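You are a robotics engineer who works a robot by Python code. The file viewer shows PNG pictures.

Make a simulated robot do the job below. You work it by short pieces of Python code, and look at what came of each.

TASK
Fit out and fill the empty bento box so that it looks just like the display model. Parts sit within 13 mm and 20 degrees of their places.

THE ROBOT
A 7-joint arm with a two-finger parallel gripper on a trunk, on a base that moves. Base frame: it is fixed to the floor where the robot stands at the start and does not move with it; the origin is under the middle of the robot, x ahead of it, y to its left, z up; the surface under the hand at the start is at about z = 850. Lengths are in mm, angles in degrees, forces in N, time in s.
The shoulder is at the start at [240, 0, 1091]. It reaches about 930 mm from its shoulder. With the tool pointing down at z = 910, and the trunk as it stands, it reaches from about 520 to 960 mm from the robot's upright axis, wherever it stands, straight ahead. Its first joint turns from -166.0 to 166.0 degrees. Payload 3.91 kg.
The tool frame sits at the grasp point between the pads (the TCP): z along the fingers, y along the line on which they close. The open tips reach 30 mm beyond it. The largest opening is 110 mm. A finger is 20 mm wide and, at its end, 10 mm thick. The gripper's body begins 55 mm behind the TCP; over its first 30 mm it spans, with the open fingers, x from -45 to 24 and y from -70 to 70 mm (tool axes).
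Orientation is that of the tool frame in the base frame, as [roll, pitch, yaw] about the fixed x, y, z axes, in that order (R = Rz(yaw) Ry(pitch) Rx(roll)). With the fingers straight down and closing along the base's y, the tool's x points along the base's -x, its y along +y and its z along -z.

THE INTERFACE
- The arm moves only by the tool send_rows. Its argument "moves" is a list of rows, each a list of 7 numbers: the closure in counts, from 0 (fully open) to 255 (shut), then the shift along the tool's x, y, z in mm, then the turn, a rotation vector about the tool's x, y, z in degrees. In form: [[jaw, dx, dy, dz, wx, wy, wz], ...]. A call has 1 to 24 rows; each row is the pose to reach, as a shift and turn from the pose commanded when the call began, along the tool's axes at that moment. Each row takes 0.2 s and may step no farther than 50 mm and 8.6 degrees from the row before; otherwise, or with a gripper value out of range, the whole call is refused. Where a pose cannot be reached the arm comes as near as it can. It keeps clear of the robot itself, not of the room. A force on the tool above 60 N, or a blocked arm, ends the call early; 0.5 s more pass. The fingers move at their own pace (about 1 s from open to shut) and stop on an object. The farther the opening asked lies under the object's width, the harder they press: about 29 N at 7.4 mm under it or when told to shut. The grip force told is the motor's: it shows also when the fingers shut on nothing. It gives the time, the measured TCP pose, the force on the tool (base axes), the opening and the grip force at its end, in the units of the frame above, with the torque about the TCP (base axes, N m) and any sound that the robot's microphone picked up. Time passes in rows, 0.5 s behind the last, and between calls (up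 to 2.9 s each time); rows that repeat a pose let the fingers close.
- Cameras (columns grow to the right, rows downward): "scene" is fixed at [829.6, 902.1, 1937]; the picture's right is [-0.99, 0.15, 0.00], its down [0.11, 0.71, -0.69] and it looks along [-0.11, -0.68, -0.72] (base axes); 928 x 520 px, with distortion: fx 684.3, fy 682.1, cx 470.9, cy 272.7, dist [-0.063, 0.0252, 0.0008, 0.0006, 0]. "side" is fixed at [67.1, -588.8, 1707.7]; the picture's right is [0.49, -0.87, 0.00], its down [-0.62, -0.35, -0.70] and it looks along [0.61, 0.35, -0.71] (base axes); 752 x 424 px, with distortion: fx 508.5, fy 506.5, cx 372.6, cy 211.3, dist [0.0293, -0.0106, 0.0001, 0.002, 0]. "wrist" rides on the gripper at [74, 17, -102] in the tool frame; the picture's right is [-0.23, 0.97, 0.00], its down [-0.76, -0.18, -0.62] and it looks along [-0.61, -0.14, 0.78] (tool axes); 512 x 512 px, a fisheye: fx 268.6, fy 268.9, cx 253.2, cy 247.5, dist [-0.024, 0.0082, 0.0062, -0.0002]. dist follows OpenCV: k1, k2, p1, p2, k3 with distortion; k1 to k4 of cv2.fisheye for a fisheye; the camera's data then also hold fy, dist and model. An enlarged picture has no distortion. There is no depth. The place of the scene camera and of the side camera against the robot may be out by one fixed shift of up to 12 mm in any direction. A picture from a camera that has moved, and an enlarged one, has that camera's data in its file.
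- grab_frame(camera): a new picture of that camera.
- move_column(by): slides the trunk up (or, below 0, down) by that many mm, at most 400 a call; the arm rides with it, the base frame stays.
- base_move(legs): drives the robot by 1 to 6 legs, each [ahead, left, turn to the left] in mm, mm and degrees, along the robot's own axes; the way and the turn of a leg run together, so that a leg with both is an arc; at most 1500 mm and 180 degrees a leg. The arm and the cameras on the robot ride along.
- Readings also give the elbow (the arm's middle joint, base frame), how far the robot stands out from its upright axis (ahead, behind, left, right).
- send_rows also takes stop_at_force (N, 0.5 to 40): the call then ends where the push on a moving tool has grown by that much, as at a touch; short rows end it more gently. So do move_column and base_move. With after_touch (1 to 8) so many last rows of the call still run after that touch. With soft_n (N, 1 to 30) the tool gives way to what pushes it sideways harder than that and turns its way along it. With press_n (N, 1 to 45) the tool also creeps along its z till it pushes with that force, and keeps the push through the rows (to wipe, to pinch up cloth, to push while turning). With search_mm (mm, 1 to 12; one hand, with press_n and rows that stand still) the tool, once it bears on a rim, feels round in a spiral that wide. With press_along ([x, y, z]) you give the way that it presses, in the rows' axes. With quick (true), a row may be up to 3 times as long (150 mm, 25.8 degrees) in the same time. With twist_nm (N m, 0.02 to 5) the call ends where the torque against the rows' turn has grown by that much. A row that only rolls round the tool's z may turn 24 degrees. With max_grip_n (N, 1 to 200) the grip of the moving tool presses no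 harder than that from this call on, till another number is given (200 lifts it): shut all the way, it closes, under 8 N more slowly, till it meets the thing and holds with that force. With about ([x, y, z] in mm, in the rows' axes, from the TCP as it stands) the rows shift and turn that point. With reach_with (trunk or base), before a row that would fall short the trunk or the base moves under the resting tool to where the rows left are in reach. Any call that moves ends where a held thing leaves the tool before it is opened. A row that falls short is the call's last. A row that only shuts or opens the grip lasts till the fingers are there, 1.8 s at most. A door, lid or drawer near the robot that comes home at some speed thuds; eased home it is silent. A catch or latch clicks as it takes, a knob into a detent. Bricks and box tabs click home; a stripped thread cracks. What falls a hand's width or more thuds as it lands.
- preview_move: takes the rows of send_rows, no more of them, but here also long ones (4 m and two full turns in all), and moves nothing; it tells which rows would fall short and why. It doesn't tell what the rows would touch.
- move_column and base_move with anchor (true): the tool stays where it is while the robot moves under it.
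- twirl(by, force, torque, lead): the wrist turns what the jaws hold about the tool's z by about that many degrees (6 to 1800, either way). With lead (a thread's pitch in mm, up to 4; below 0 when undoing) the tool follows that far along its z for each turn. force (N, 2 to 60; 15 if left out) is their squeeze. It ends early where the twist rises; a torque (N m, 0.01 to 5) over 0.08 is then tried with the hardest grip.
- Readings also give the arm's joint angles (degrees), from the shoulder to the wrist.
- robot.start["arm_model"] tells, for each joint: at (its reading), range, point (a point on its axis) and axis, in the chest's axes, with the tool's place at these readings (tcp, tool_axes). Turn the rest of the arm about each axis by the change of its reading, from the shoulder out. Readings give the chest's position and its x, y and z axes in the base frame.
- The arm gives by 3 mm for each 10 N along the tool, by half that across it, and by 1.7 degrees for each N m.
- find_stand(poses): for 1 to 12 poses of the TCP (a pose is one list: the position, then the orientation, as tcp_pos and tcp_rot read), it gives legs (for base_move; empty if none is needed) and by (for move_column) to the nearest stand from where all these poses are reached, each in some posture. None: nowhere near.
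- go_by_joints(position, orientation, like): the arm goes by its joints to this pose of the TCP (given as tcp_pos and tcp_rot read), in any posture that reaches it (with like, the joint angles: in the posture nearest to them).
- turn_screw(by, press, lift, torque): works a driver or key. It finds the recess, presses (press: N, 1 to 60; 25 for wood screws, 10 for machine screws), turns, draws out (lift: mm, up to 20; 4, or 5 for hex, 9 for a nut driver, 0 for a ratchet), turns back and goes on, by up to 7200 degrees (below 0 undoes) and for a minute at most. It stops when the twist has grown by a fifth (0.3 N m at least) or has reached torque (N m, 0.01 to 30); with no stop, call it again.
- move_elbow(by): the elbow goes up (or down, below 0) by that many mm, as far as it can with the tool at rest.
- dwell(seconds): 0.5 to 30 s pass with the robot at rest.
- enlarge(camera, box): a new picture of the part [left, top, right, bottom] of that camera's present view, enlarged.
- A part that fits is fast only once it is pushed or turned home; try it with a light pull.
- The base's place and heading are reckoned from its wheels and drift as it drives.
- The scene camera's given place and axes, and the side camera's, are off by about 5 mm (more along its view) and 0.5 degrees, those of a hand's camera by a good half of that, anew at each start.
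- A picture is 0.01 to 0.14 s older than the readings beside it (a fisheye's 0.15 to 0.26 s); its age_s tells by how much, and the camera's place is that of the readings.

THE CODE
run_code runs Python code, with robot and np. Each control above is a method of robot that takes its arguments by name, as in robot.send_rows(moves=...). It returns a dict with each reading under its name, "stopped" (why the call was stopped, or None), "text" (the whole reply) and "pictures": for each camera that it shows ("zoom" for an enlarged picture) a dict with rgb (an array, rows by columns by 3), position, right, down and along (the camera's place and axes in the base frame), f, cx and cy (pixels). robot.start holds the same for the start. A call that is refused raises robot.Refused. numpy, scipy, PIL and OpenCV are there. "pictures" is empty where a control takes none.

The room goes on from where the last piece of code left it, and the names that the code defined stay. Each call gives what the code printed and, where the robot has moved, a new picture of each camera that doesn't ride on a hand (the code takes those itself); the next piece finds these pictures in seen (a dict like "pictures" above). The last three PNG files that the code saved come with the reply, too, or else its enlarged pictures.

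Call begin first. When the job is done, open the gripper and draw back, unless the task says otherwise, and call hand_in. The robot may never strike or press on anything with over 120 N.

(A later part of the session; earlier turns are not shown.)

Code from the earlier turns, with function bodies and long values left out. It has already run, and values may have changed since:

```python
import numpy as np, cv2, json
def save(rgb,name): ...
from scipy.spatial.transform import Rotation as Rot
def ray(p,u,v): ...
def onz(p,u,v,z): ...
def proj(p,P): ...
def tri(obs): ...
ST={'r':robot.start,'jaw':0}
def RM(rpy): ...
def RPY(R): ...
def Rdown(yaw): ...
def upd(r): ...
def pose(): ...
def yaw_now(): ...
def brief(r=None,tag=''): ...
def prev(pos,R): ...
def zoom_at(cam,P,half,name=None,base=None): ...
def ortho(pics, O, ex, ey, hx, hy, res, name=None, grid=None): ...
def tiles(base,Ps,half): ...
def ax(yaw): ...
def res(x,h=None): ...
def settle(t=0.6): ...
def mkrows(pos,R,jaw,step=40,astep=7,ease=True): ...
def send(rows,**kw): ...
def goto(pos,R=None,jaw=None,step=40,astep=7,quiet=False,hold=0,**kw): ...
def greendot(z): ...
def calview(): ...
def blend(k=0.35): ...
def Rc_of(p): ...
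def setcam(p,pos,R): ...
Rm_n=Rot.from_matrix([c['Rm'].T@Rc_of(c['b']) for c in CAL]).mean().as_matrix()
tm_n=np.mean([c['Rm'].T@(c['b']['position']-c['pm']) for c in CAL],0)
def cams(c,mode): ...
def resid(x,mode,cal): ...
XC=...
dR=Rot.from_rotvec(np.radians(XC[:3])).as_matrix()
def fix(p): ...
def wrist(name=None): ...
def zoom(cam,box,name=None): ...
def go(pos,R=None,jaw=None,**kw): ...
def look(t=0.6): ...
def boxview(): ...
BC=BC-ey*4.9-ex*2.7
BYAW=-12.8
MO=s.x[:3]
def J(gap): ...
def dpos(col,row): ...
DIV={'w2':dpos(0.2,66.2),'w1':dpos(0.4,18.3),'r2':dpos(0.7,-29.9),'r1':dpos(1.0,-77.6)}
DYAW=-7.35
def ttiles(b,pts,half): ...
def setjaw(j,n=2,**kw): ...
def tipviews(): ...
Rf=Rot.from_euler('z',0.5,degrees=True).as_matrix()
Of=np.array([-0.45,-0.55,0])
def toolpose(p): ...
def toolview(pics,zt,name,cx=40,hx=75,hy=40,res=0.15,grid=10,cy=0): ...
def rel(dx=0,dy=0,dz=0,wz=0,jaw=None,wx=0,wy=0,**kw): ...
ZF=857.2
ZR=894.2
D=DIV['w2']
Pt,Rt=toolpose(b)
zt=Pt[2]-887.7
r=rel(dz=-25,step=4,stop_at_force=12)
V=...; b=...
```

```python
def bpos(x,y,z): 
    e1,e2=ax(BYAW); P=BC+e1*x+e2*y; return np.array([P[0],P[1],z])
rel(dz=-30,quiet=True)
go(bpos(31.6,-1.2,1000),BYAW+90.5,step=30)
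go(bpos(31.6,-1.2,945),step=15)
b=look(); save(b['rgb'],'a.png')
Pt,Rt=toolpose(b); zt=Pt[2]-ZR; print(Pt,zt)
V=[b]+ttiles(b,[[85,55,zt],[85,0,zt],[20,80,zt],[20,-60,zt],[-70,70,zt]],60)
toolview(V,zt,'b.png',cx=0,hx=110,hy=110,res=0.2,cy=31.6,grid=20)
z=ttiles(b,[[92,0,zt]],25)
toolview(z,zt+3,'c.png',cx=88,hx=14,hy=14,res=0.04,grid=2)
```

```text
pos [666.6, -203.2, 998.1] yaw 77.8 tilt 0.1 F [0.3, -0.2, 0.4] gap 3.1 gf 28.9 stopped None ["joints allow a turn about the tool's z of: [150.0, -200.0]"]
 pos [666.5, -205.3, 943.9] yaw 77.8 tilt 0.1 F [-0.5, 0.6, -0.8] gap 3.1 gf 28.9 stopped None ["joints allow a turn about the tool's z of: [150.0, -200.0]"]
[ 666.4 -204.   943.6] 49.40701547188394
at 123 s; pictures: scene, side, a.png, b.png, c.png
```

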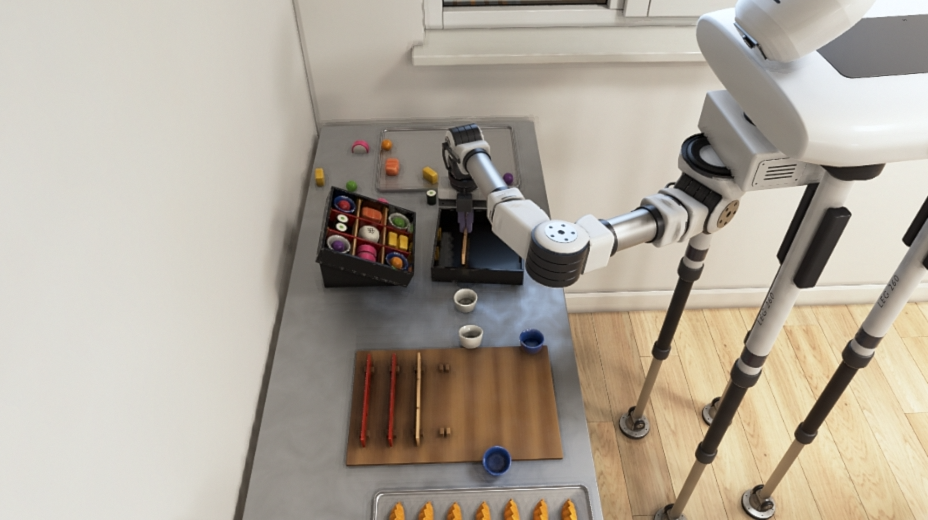

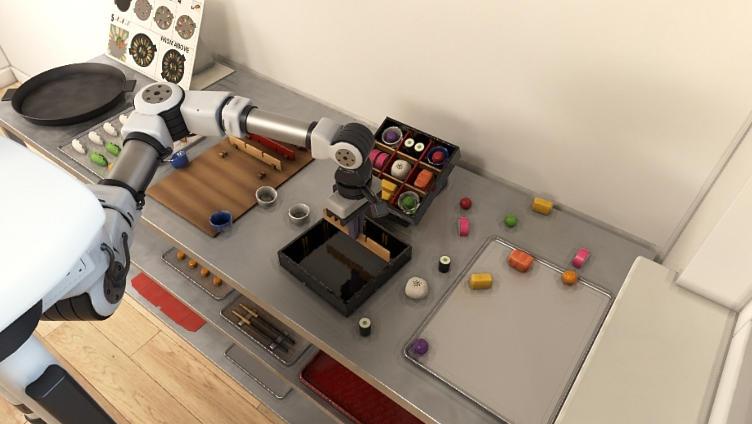

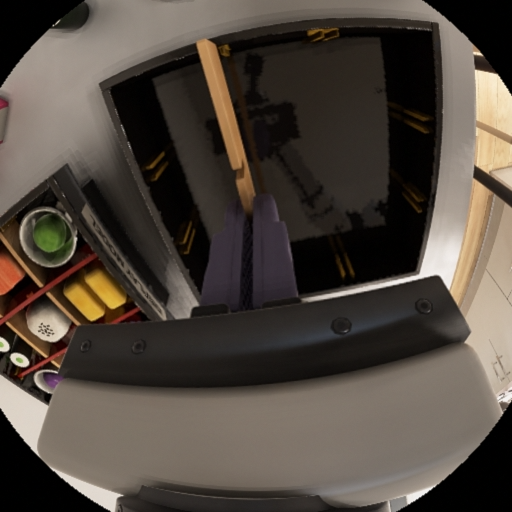

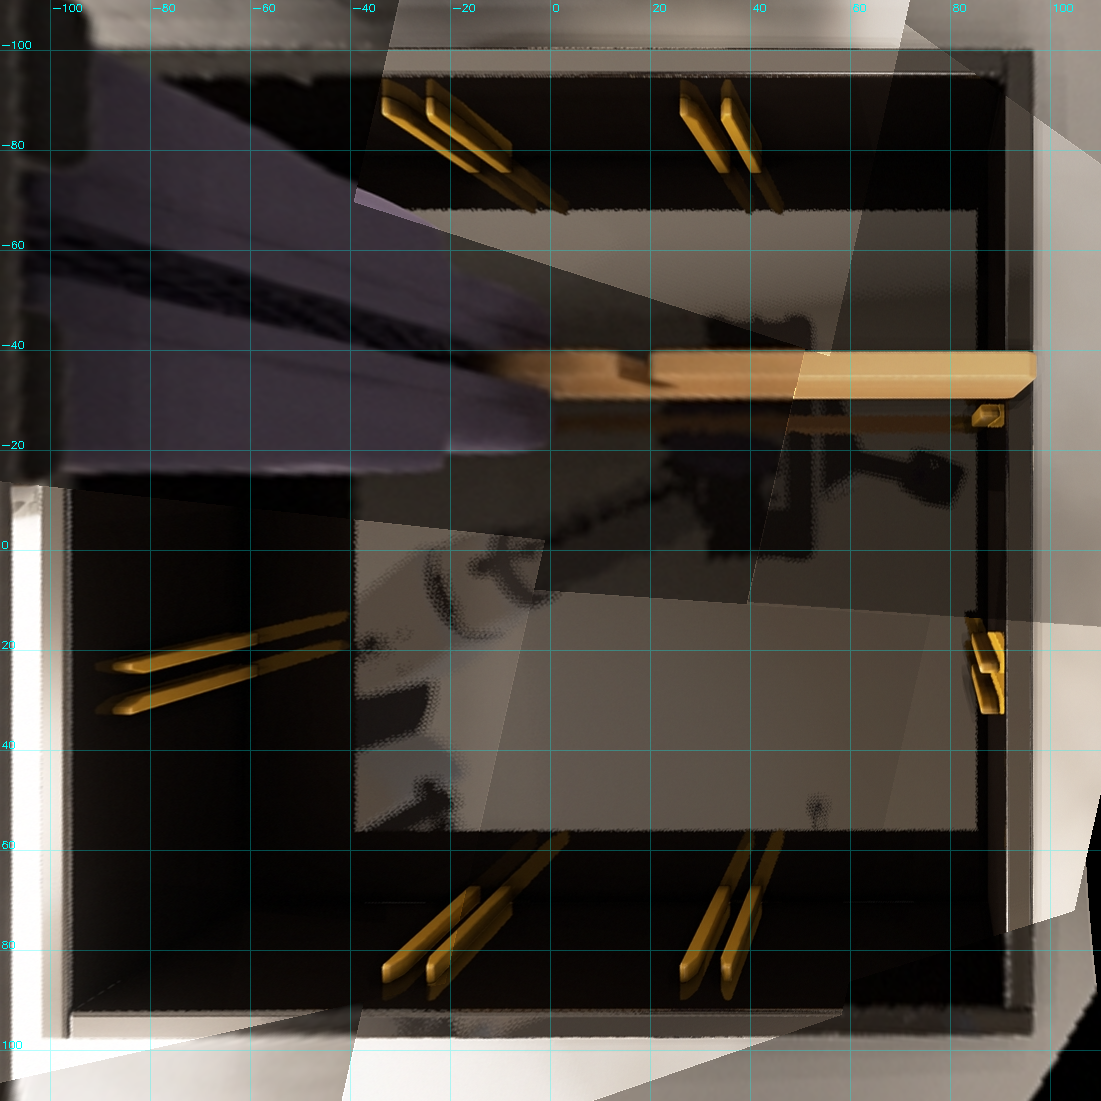

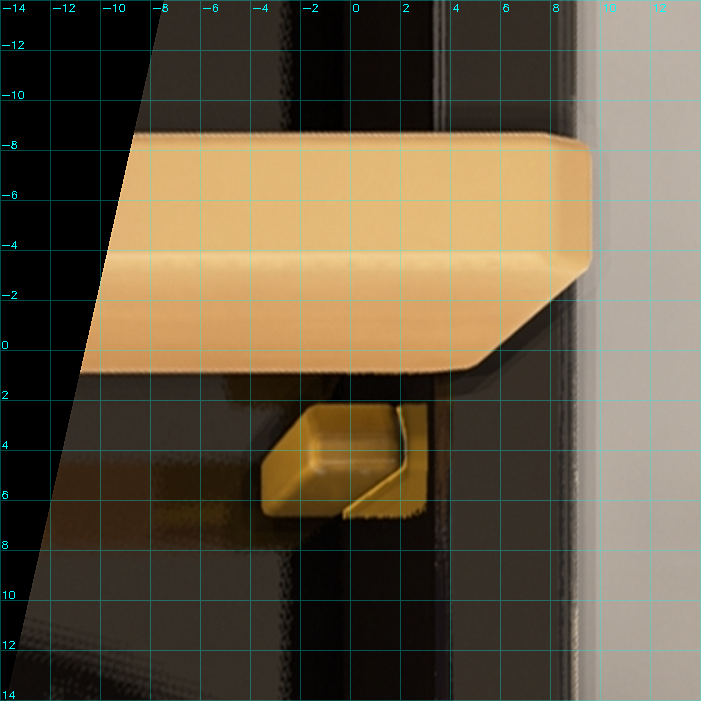

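```python
rel(-1.5,-1.2,3.4,0.05,quiet=True)
b=look()
Pt,Rt=toolpose(b); zt=46.0; print(Pt,Pt[2]-ZR)
z=ttiles(b,[[92,0,zt]],25)
toolview(z,zt,'a.png',cx=88,hx=14,hy=14,res=0.04,grid=2)
zoom_at('scene',bpos(31.6,90,ZR),14,'b.png')
zoom_at('side',bpos(31.6,90,ZR),14,'c.png')
```

```text
[ 668.5 -202.4  941.4] 47.20420285546197
at 124 s; pictures: scene, side, a.png, b.png, c.png
```

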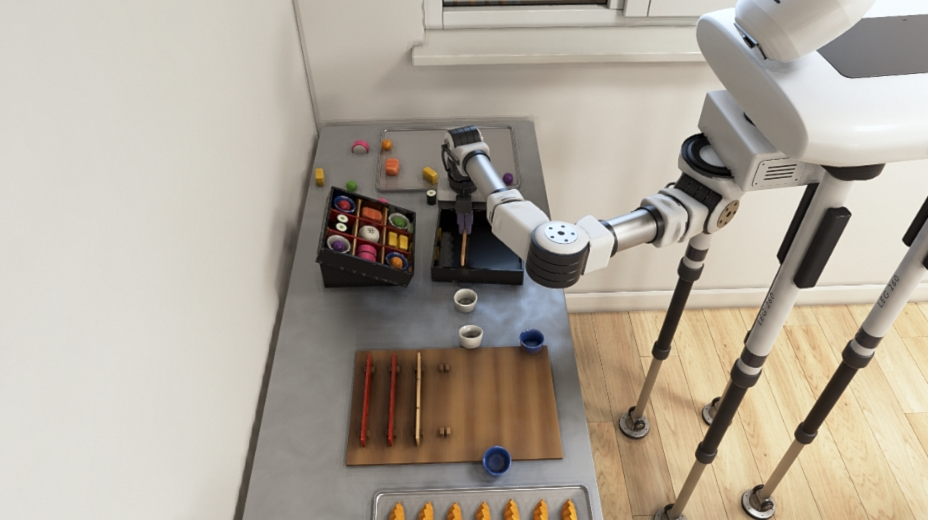

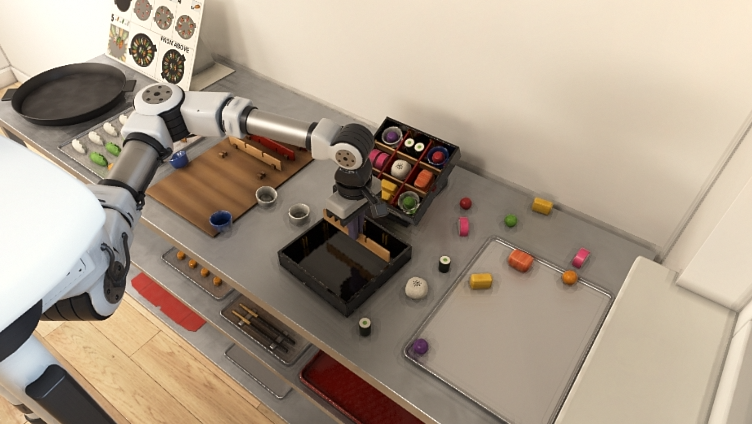

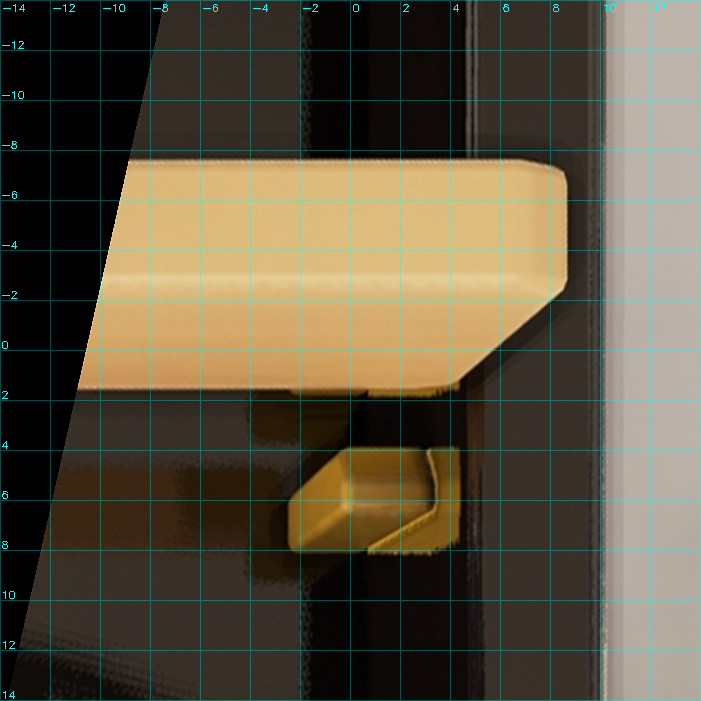

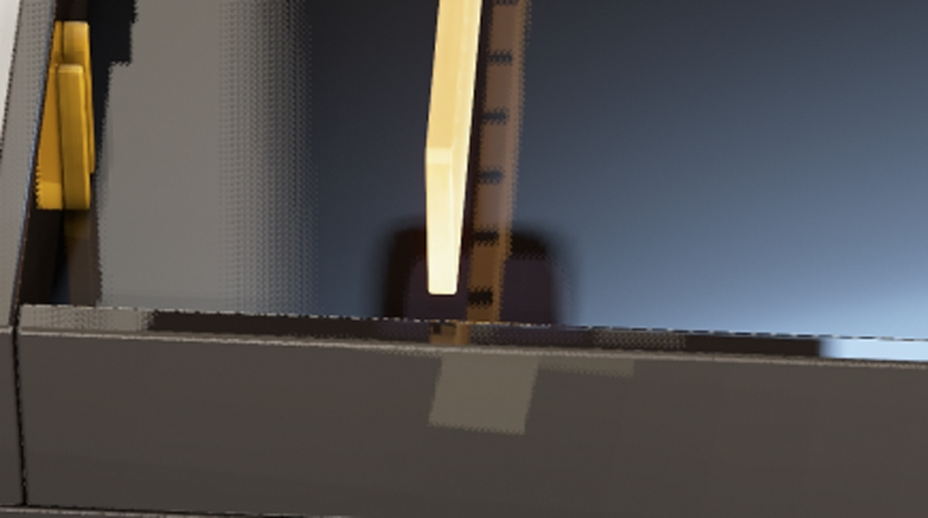

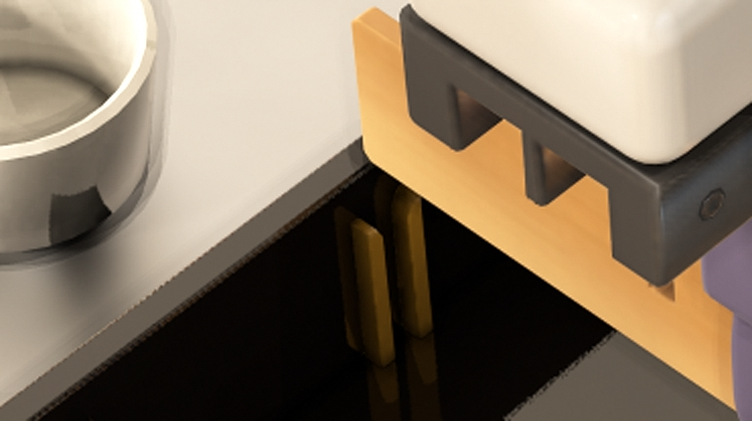

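```python
p0=ST['cmd'][0].copy()
r=rel(dz=42,step=2,stop_at_force=3)
print('went',p0-pose()[0]); settle(0.6); brief()
b=wrist('a.png'); Pt,Rt=toolpose(b); print(Pt)
z=ttiles(b,[[92,0,14]],30)
toolview(z,14,'b.png',cx=88,hx=14,hy=14,res=0.04,grid=2)
zoom_at('side',bpos(31.6,70,ZR),25,'c.png')
```

```text
REBASED pos [668.6, -201.8, 923.5] yaw 77.8 tilt 0.2 F [-0.8, -2.5, 0.5] gap 3.1 gf 29.6 stopped stopped in row 12: the force on the tool changed by as much as was asked; the commanded pose now lies on the row's line, as far along as the tool got ["joints allow a turn about the tool's z of: [150.0, -200.0]", "stopped in row 12: the force on the tool changed by as much as was asked; the commanded pose now lies on the row's line, as far along as the tool got"]
went [-0.5 -1.1 17.5]
 pos [668.6, -201.7, 923.5] yaw 77.8 tilt 0.2 F [-1.1, -2.4, 0.5] gap 3.1 gf 29.2 stopped None ['mean force: [-0.21, -2.5, -0.02]']
[ 669.1 -202.9  923.7]
at 128 s; pictures: scene, side, a.png, b.png, c.png
```

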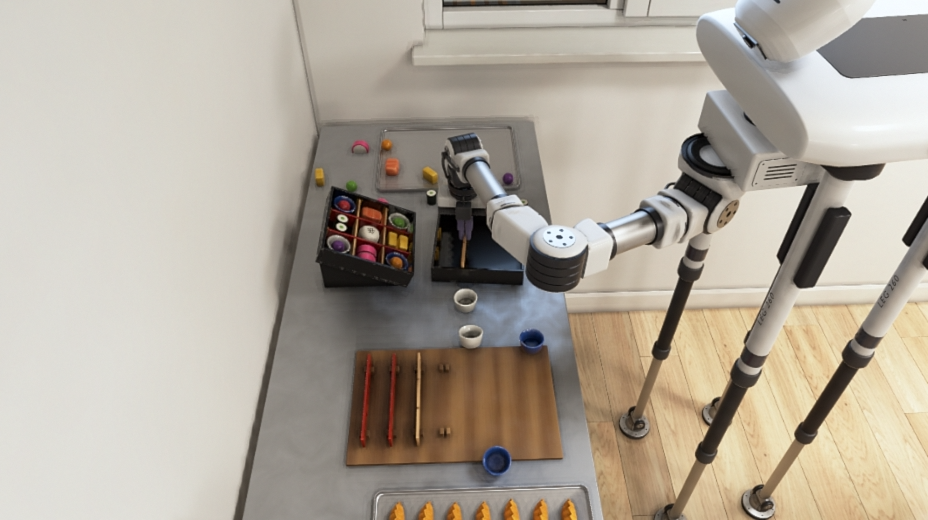

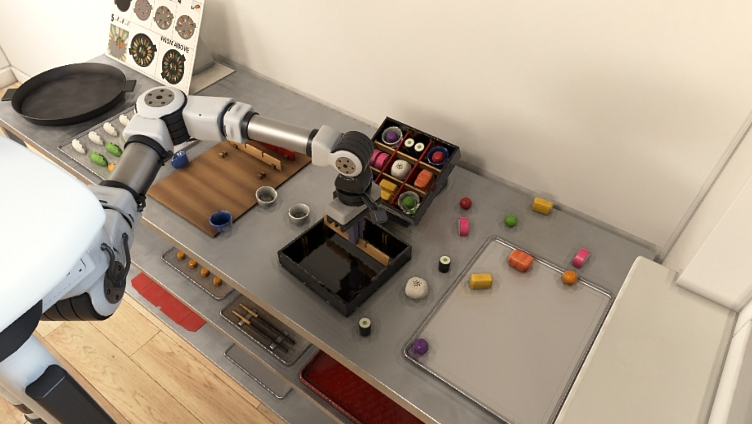

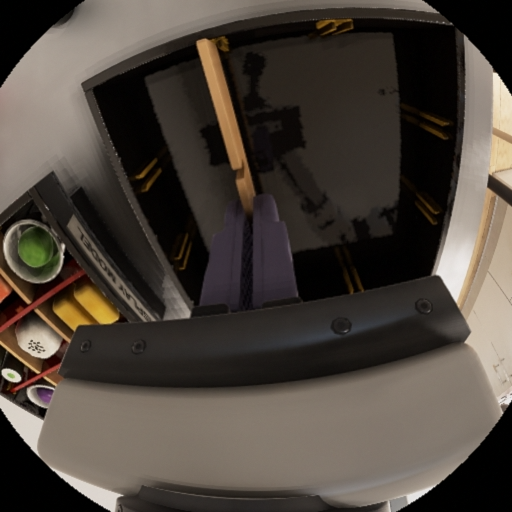

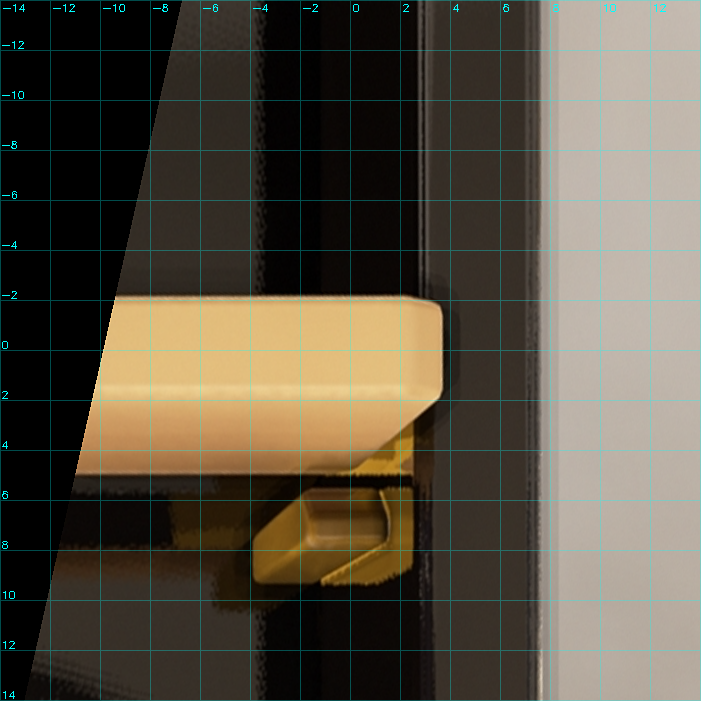

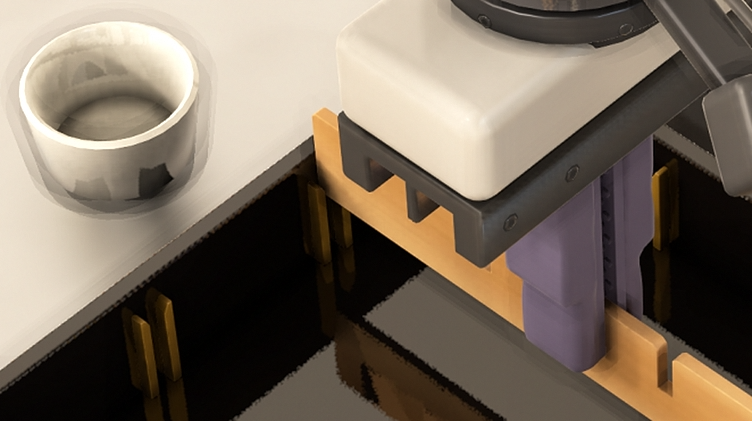

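```python
rel(dx=0.6,quiet=True); settle(0.6); brief()
p0=pose()[0].copy()
r=rel(dz=25,step=2,stop_at_force=4)
print('went',p0-pose()[0]); settle(0.6); brief()
b=wrist('a.png'); Pt,Rt=toolpose(b); print(Pt)
zoom_at('side',bpos(31.6,0,ZR),45,'c.png')
```

```text
pos [668.6, -201.8, 923.4] yaw 77.8 tilt 0.2 F [-0.1, -0.8, -0.4] gap 3.1 gf 29.0 stopped None ['mean force: [-0.11, -0.71, -0.41]']
REBASED pos [667.8, -203.1, 911.7] yaw 77.9 tilt 0.2 F [-0.1, 0.8, -1.3] gap 3.1 gf 28.3 stopped stopped in row 8: the force on the tool changed by as much as was asked; the commanded pose now lies on the row's line, as far along as the tool got ["joints allow a turn about the tool's z of: [150.0, -200.0]", "stopped in row 8: the force on the tool changed by as much as was asked; the commanded pose now lies on the row's line, as far along as the tool got"]
went [ 0.8  1.3 11.7]
 pos [667.8, -203.1, 911.8] yaw 77.6 tilt 0.2 F [-0.2, -0.3, -0.2] gap 3.1 gf 29.3 stopped None ['mean force: [0.29, 0.07, -0.1]']
[ 669.5 -202.6  913.1]
at 131 s; pictures: scene, side, a.png, c.png
```

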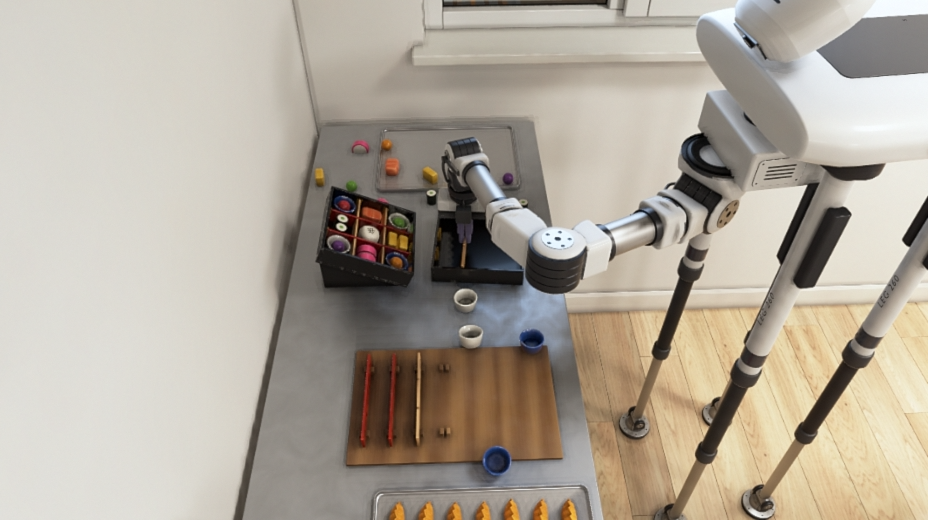

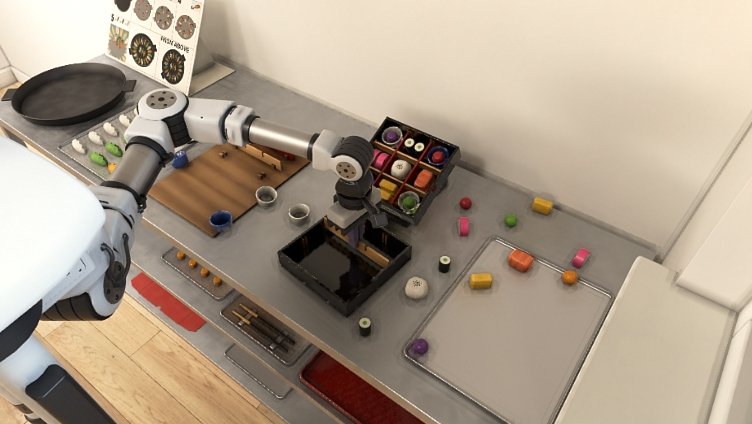

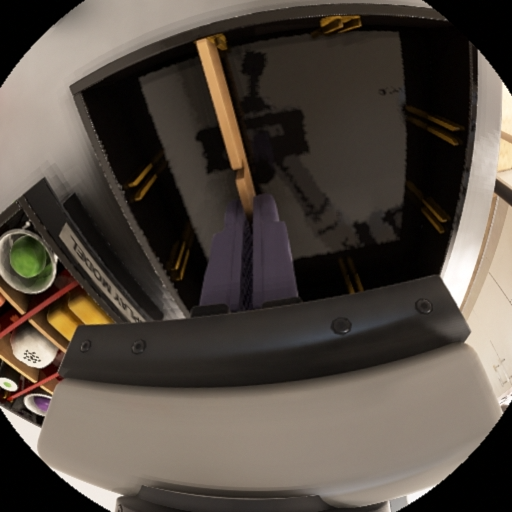

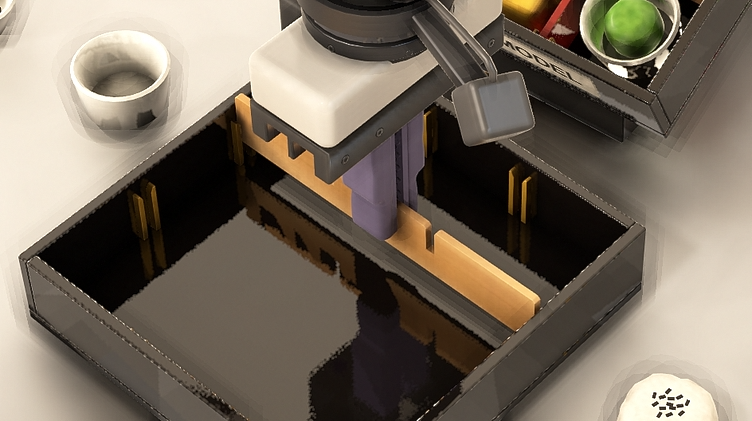

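```python
p0=pose()[0].copy()
r=rel(dz=14,step=1.5,stop_at_force=6)
print('went',p0-pose()[0]); settle(0.6); brief()
b=wrist('a.png'); Pt,Rt=toolpose(b); print(Pt)
zoom_at('side',bpos(31.6,0,ZR),45,'c.png')
```

```text
pos [668.8, -204.6, 898.4] yaw 77.7 tilt 0.1 F [-0.3, -0.5, 1.0] gap 3.1 gf 28.8 stopped None ["joints allow a turn about the tool's z of: [150.0, -190.0]"]
went [-1.   1.5 13.4]
 pos [668.8, -204.6, 898.4] yaw 77.7 tilt 0.1 F [-0.3, -1.3, 0.5] gap 3.1 gf 28.8 stopped None ['mean force: [-0.01, -0.69, 1.06]']
[ 668.4 -202.3  898.5]
at 134 s; pictures: scene, side, a.png, c.png
```

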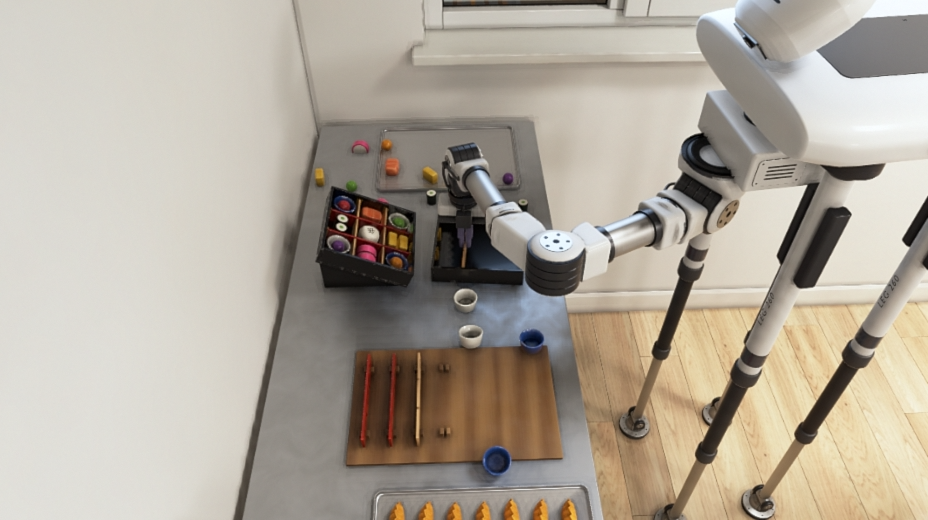

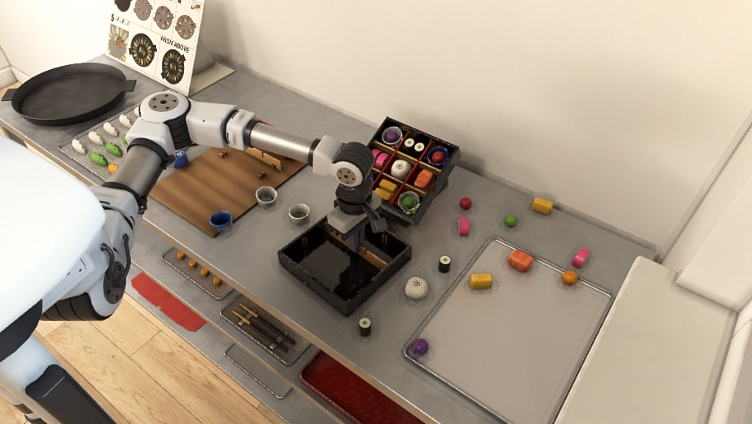

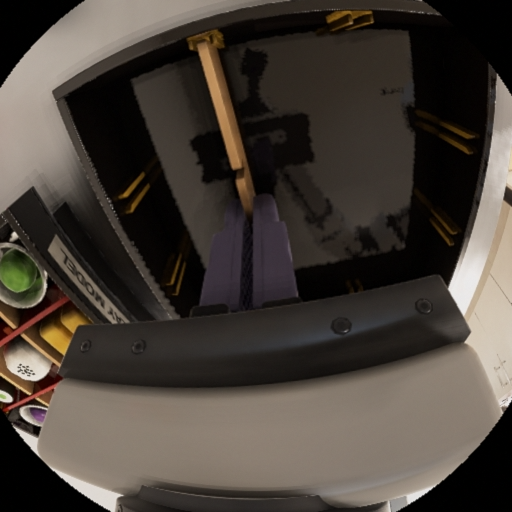

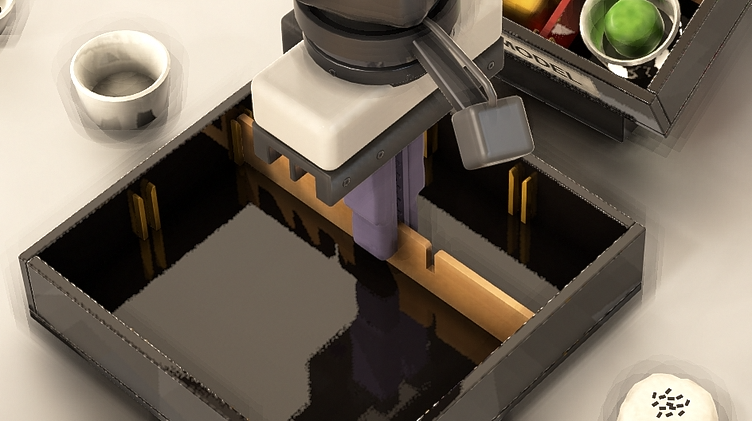

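```python
p0=pose()[0].copy()
r=rel(dz=4,step=0.7,stop_at_force=5)
print('went',p0-pose()[0]); settle(0.6); brief()
b=wrist(); Pt,Rt=toolpose(b); print(Pt)
z=ttiles(b,[[92,0,14]],30)
toolview(z,14,'b.png',cx=88,hx=14,hy=14,res=0.04,grid=2)
zoom_at('side',bpos(31.6,0,ZF),25,'c.png')
```

```text
REBASED pos [668.8, -204.5, 898.4] yaw 77.7 tilt 0.2 F [0.1, 1.0, 0.8] gap 3.1 gf 28.5 stopped stopped in row 5: the force on the tool changed by as much as was asked; the commanded pose now lies on the row's line, as far along as the tool got ["joints allow a turn about the tool's z of: [150.0, -190.0]", "stopped in row 5: the force on the tool changed by as much as was asked; the commanded pose now lies on the row's line, as far along as the tool got"]
went [ 0.  -0.1  0. ]
 pos [668.8, -204.5, 898.4] yaw 77.7 tilt 0.2 F [-0.1, 0.0, 0.6] gap 3.1 gf 29.3 stopped None ['mean force: [-0.37, 0.06, 0.23]']
[ 668.4 -202.2  898.5]
at 137 s; pictures: scene, side, b.png, c.png
```

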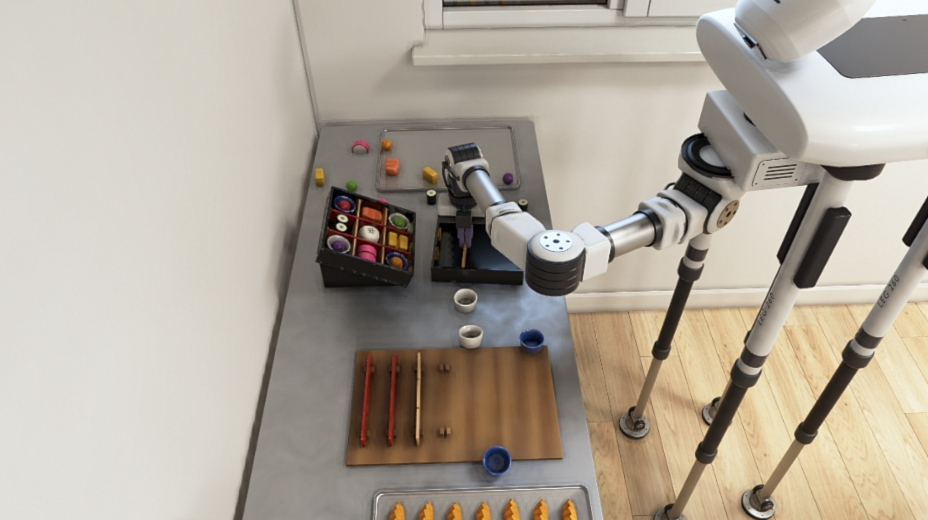

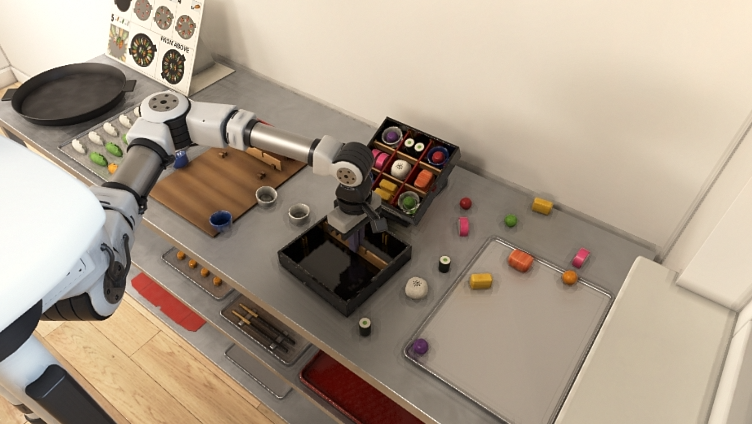

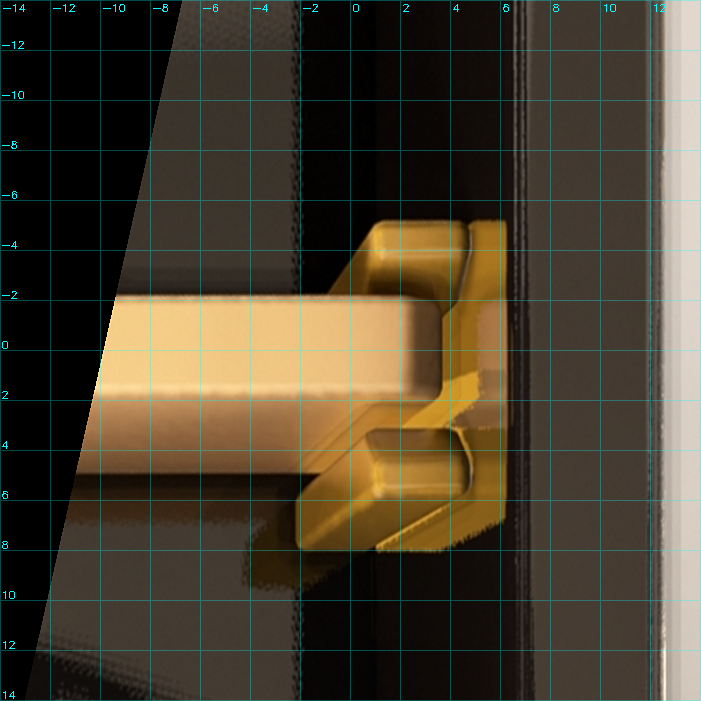

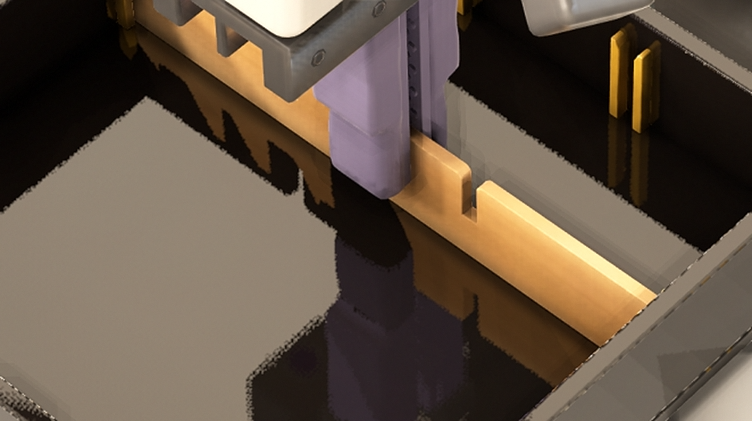

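```python
ZF=854.2
setjaw(J(16),3); brief()
rel(dz=-40,step=10,quiet=True); rel(dz=-60,quiet=True)
D=DIV['w1']
go([D[0],D[1],1000],DYAW+90+0.45,jaw=J(26),quiet=True); look()
go([D[0],D[1],930],step=20)
b=look()
Pt,Rt=toolpose(b); zt=Pt[2]-887.7; print(Pt,zt)
V=[b]+ttiles(b,[[75,0,zt],[-20,0,zt]],85)
toolview(V,zt,'b.png',cx=0,hx=100,hy=25,res=0.15)
```

```text
pos [668.4, -203.5, 899.3] yaw 77.7 tilt 0.1 F [0.0, 0.2, -0.6] gap 15.8 gf 0.2 stopped None ['mean force: [-0.66, 0.23, 0.02]', "joints allow a turn about the tool's z of: [150.0, -190.0]"]
 pos [816.2, 191.9, 932.8] yaw 83.1 tilt 0.4 F [0.3, 0.2, 0.4] gap 26.1 gf 0.0 stopped None ["joints allow a turn about the tool's z of: [90.0, -250.0]"]
[816.7 192.5 932.8] 45.142666744033136
at 146 s; pictures: scene, side, b.png
```

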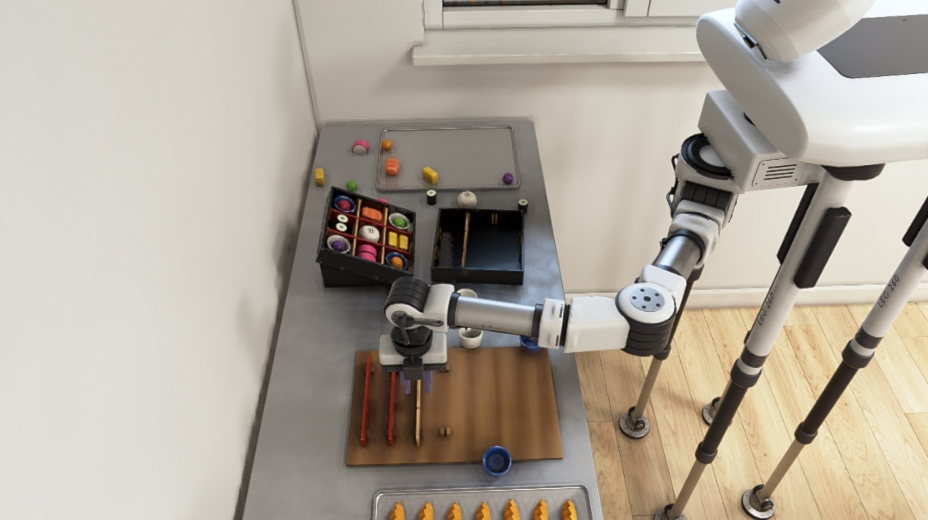

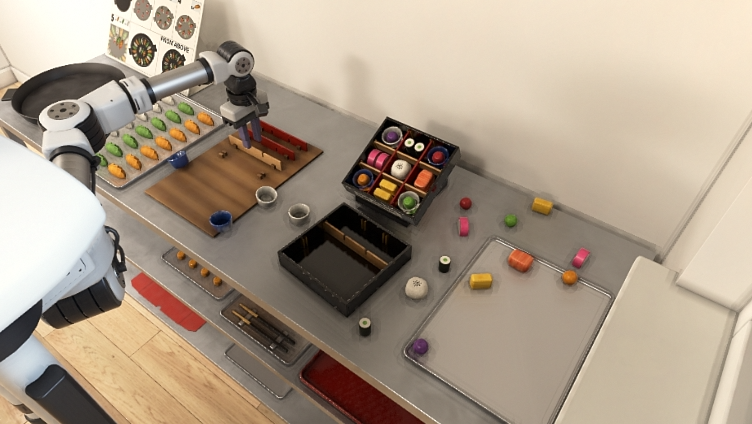

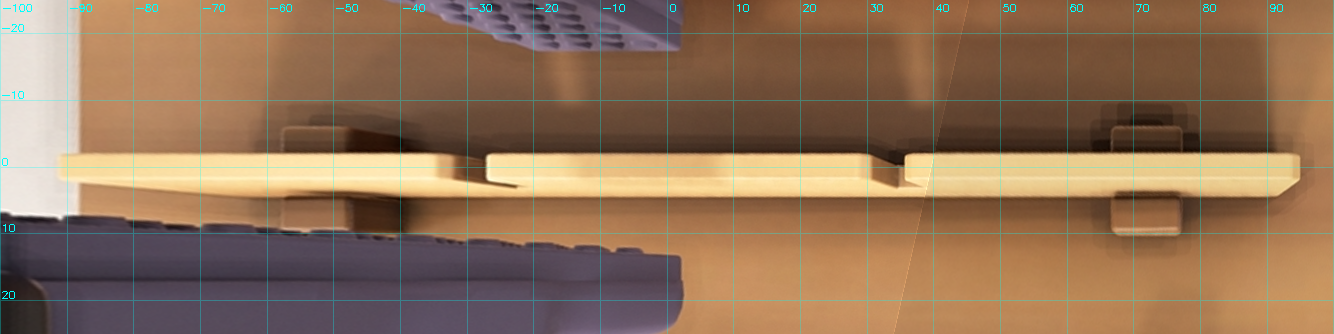

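```python
rel(1.3,0,0,0,quiet=True)
rel(dz=30.8,step=8,stop_at_force=5)
setjaw(J(8)); r=setjaw(255,4); brief()
r=rel(dz=-25,step=4,stop_at_force=12)
if not r['stopped']:
    rel(dz=-75,step=15)
    b=look()
    V=[b]+ttiles(b,[[80,0,25],[25,0,25]],70)
    toolview(V,14,'a.png',cx=45,hx=60,hy=20,res=0.1,grid=5)
    go(bpos(-31.5,0,1000),BYAW+90.5,step=30); look()
    go(bpos(-31.5,0,944),step=15)
    b=look()
    Pt,Rt=toolpose(b); zt=Pt[2]-ZR; print(Pt,zt)
    V=[b]+ttiles(b,[[85,-55,zt],[85,0,zt],[20,60,zt],[20,-110,zt],[-70,50,zt],[85,-110,zt],[85,55,zt]],60)
    toolview(V,zt,'b.png',cx=0,hx=110,hy=110,res=0.2,cy=-31.5,grid=20)
    z=ttiles(b,[[92,0,zt]],25)
    toolview(z,zt,'c.png',cx=88,hx=14,hy=14,res=0.04,grid=2)
```

```text
pos [815.2, 191.3, 899.6] yaw 83.1 tilt 0.4 F [0.5, 0.0, 0.3] gap 26.1 gf 0.0 stopped None ["joints allow a turn about the tool's z of: [90.0, -250.0]"]
 pos [815.2, 191.3, 899.5] yaw 83.1 tilt 0.4 F [0.6, 0.5, -1.0] gap 2.9 gf 29.2 stopped None ['mean force: [-0.27, -0.08, -0.07]', "joints allow a turn about the tool's z of: [90.0, -250.0]"]
 pos [816.8, 192.1, 925.5] yaw 83.1 tilt 0.4 F [-0.4, 0.1, 0.3] gap 2.9 gf 28.6 stopped None ["joints allow a turn about the tool's z of: [90.0, -250.0]"]
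 pos [813.9, 191.1, 1000.2] yaw 83.1 tilt 0.4 F [1.0, 0.3, 0.3] gap 2.9 gf 29.0 stopped None ["joints allow a turn about the tool's z of: [90.0, -250.0]"]
 pos [605.5, -188.2, 1002.7] yaw 77.6 tilt 0.2 F [0.8, 0.6, 0.3] gap 2.9 gf 28.6 stopped None ["joints allow a turn about the tool's z of: [160.0, -190.0]"]
 pos [606.4, -188.5, 943.4] yaw 77.6 tilt 0.1 F [0.3, 0.8, -0.5] gap 2.9 gf 28.8 stopped None ["joints allow a turn about the tool's z of: [150.0, -190.0]"]
[ 605.1 -187.8  945.2] 50.97019996076733
at 162 s; pictures: scene, side, a.png, b.png, c.png
```

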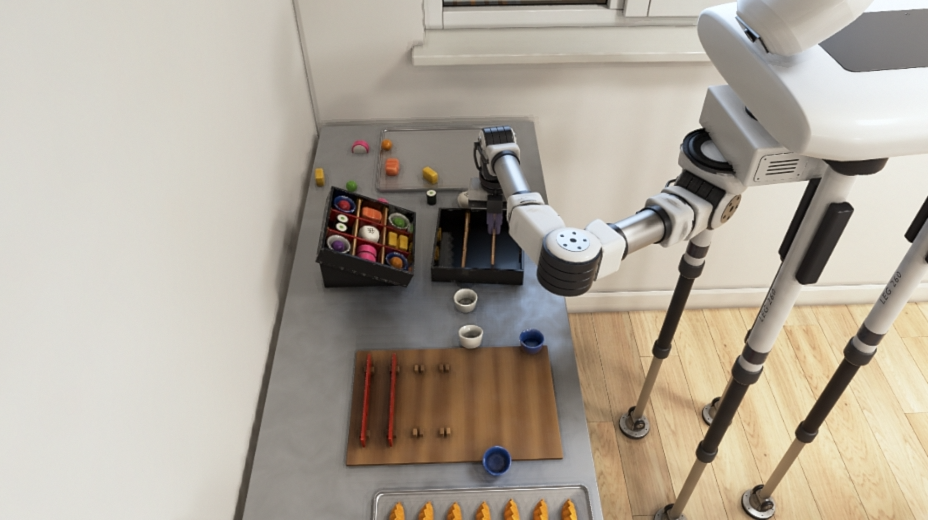

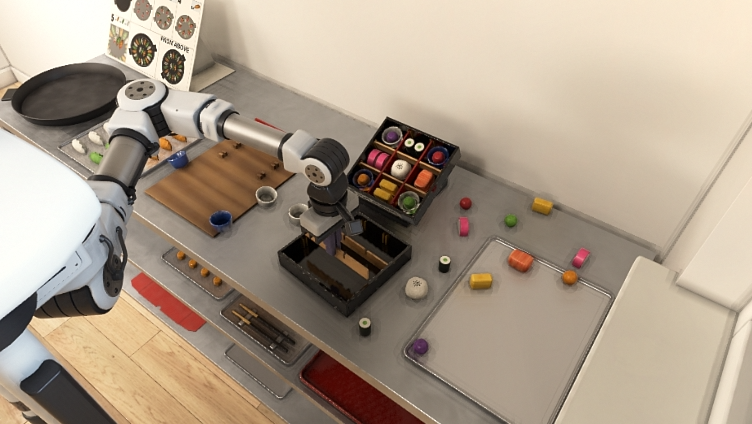

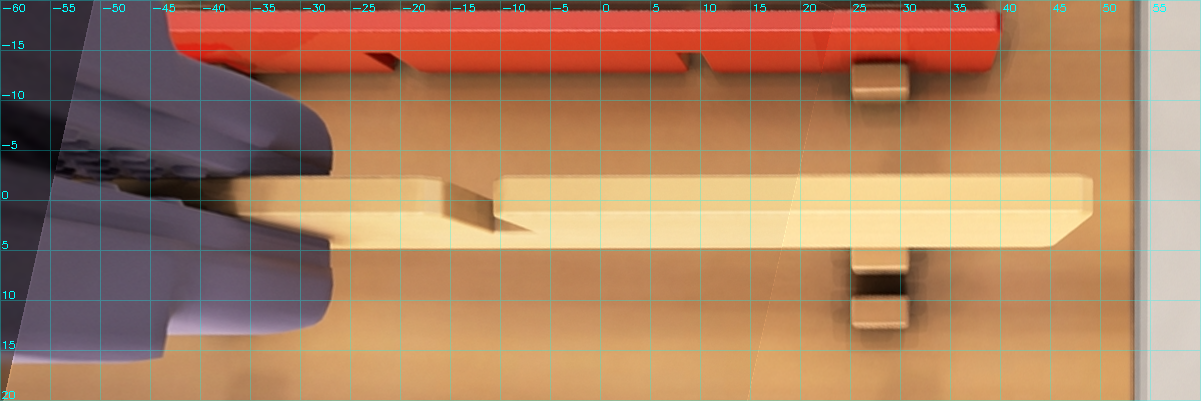

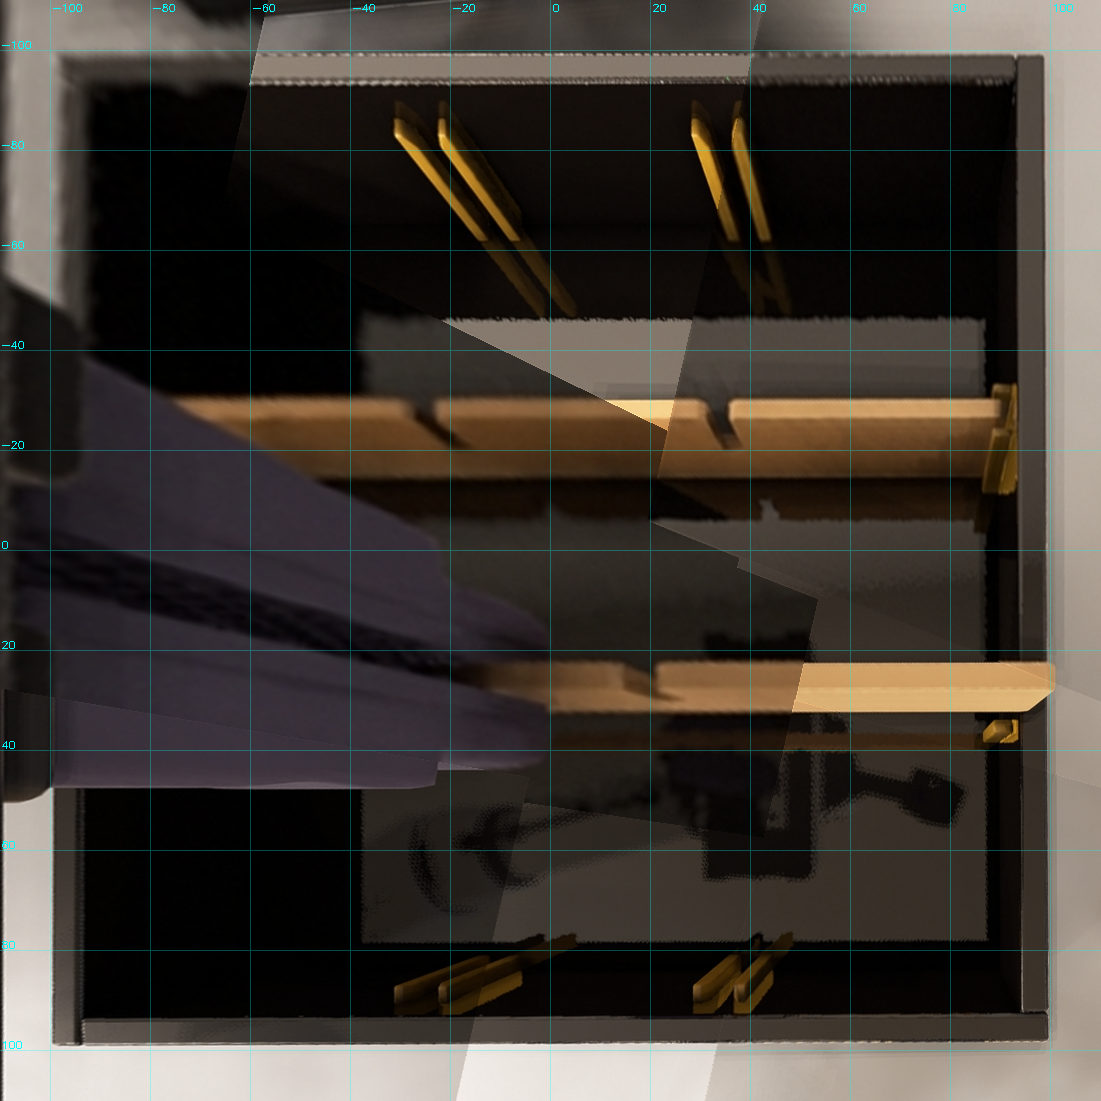

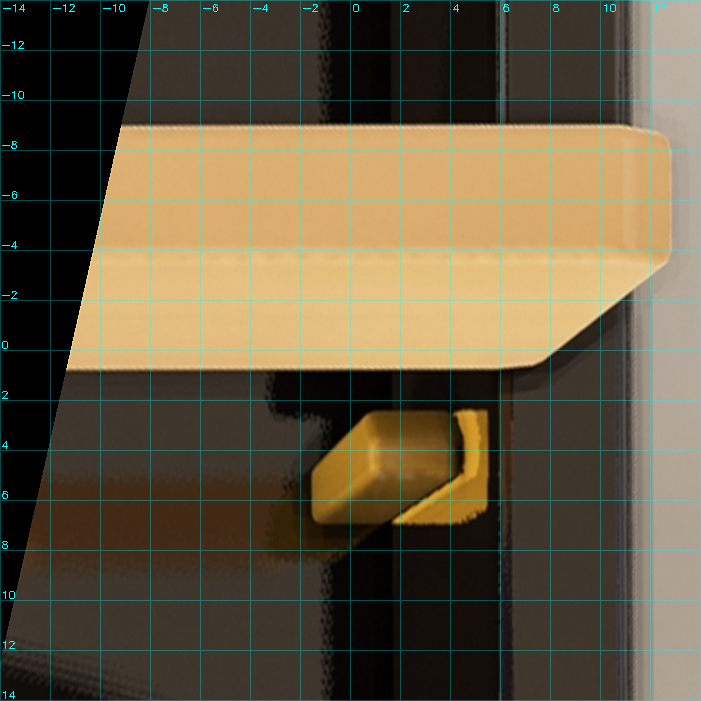

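```python
rel(-0.8,-0.3,5,-0.17,quiet=True); settle(0.5)
def lower(total,f=5,step=1.5,tries=3,ztarget=None):
    z0=pose()[0][2]
    for i in range(tries):
        left=total-(z0-pose()[0][2])
        if left<0.5: break
        za=pose()[0][2]
        r=rel(dz=left,step=step,stop_at_force=f,quiet=True)
        r2=settle(0.5); print('  went %.1f'%(z0-pose()[0][2]),r2.get('mean force'),r2['torque'])
        if not r['stopped']: break
        if za-pose()[0][2]<2 or np.linalg.norm(r2.get('mean force',[0,0,0]))>2: break
    return r
r=lower(pose()[0][2]-893,f=5,tries=1)
b=wrist('a.png'); Pt,Rt=toolpose(b); print(Pt)
z=ttiles(b,[[92,0,14]],30)
toolview(z,12,'b.png',cx=88,hx=14,hy=14,res=0.04,grid=2)
zoom_at('side',bpos(-31.6,0,ZR),45,'c.png')
```

```text
REBASED pos [605.2, -186.1, 897.8] yaw 77.6 tilt 0.2 F [-0.2, 0.9, 1.7] gap 2.9 gf 29.5 stopped stopped in row 10: the force on the tool changed by as much as was asked; the commanded pose now lies on the row's line, as far along as the tool got ["joints allow a turn about the tool's z of: [150.0, -180.0]", "stopped in row 10: the force on the tool changed by as much as was asked; the commanded pose now lies on the row's line, as far along as the tool got"]
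  went 42.0 [0.2, -0.14, 1.12] [0.08, 0.01, -0.03]
[ 606.9 -186.6  898.2]
at 171 s; pictures: scene, side, a.png, b.png, c.png
```

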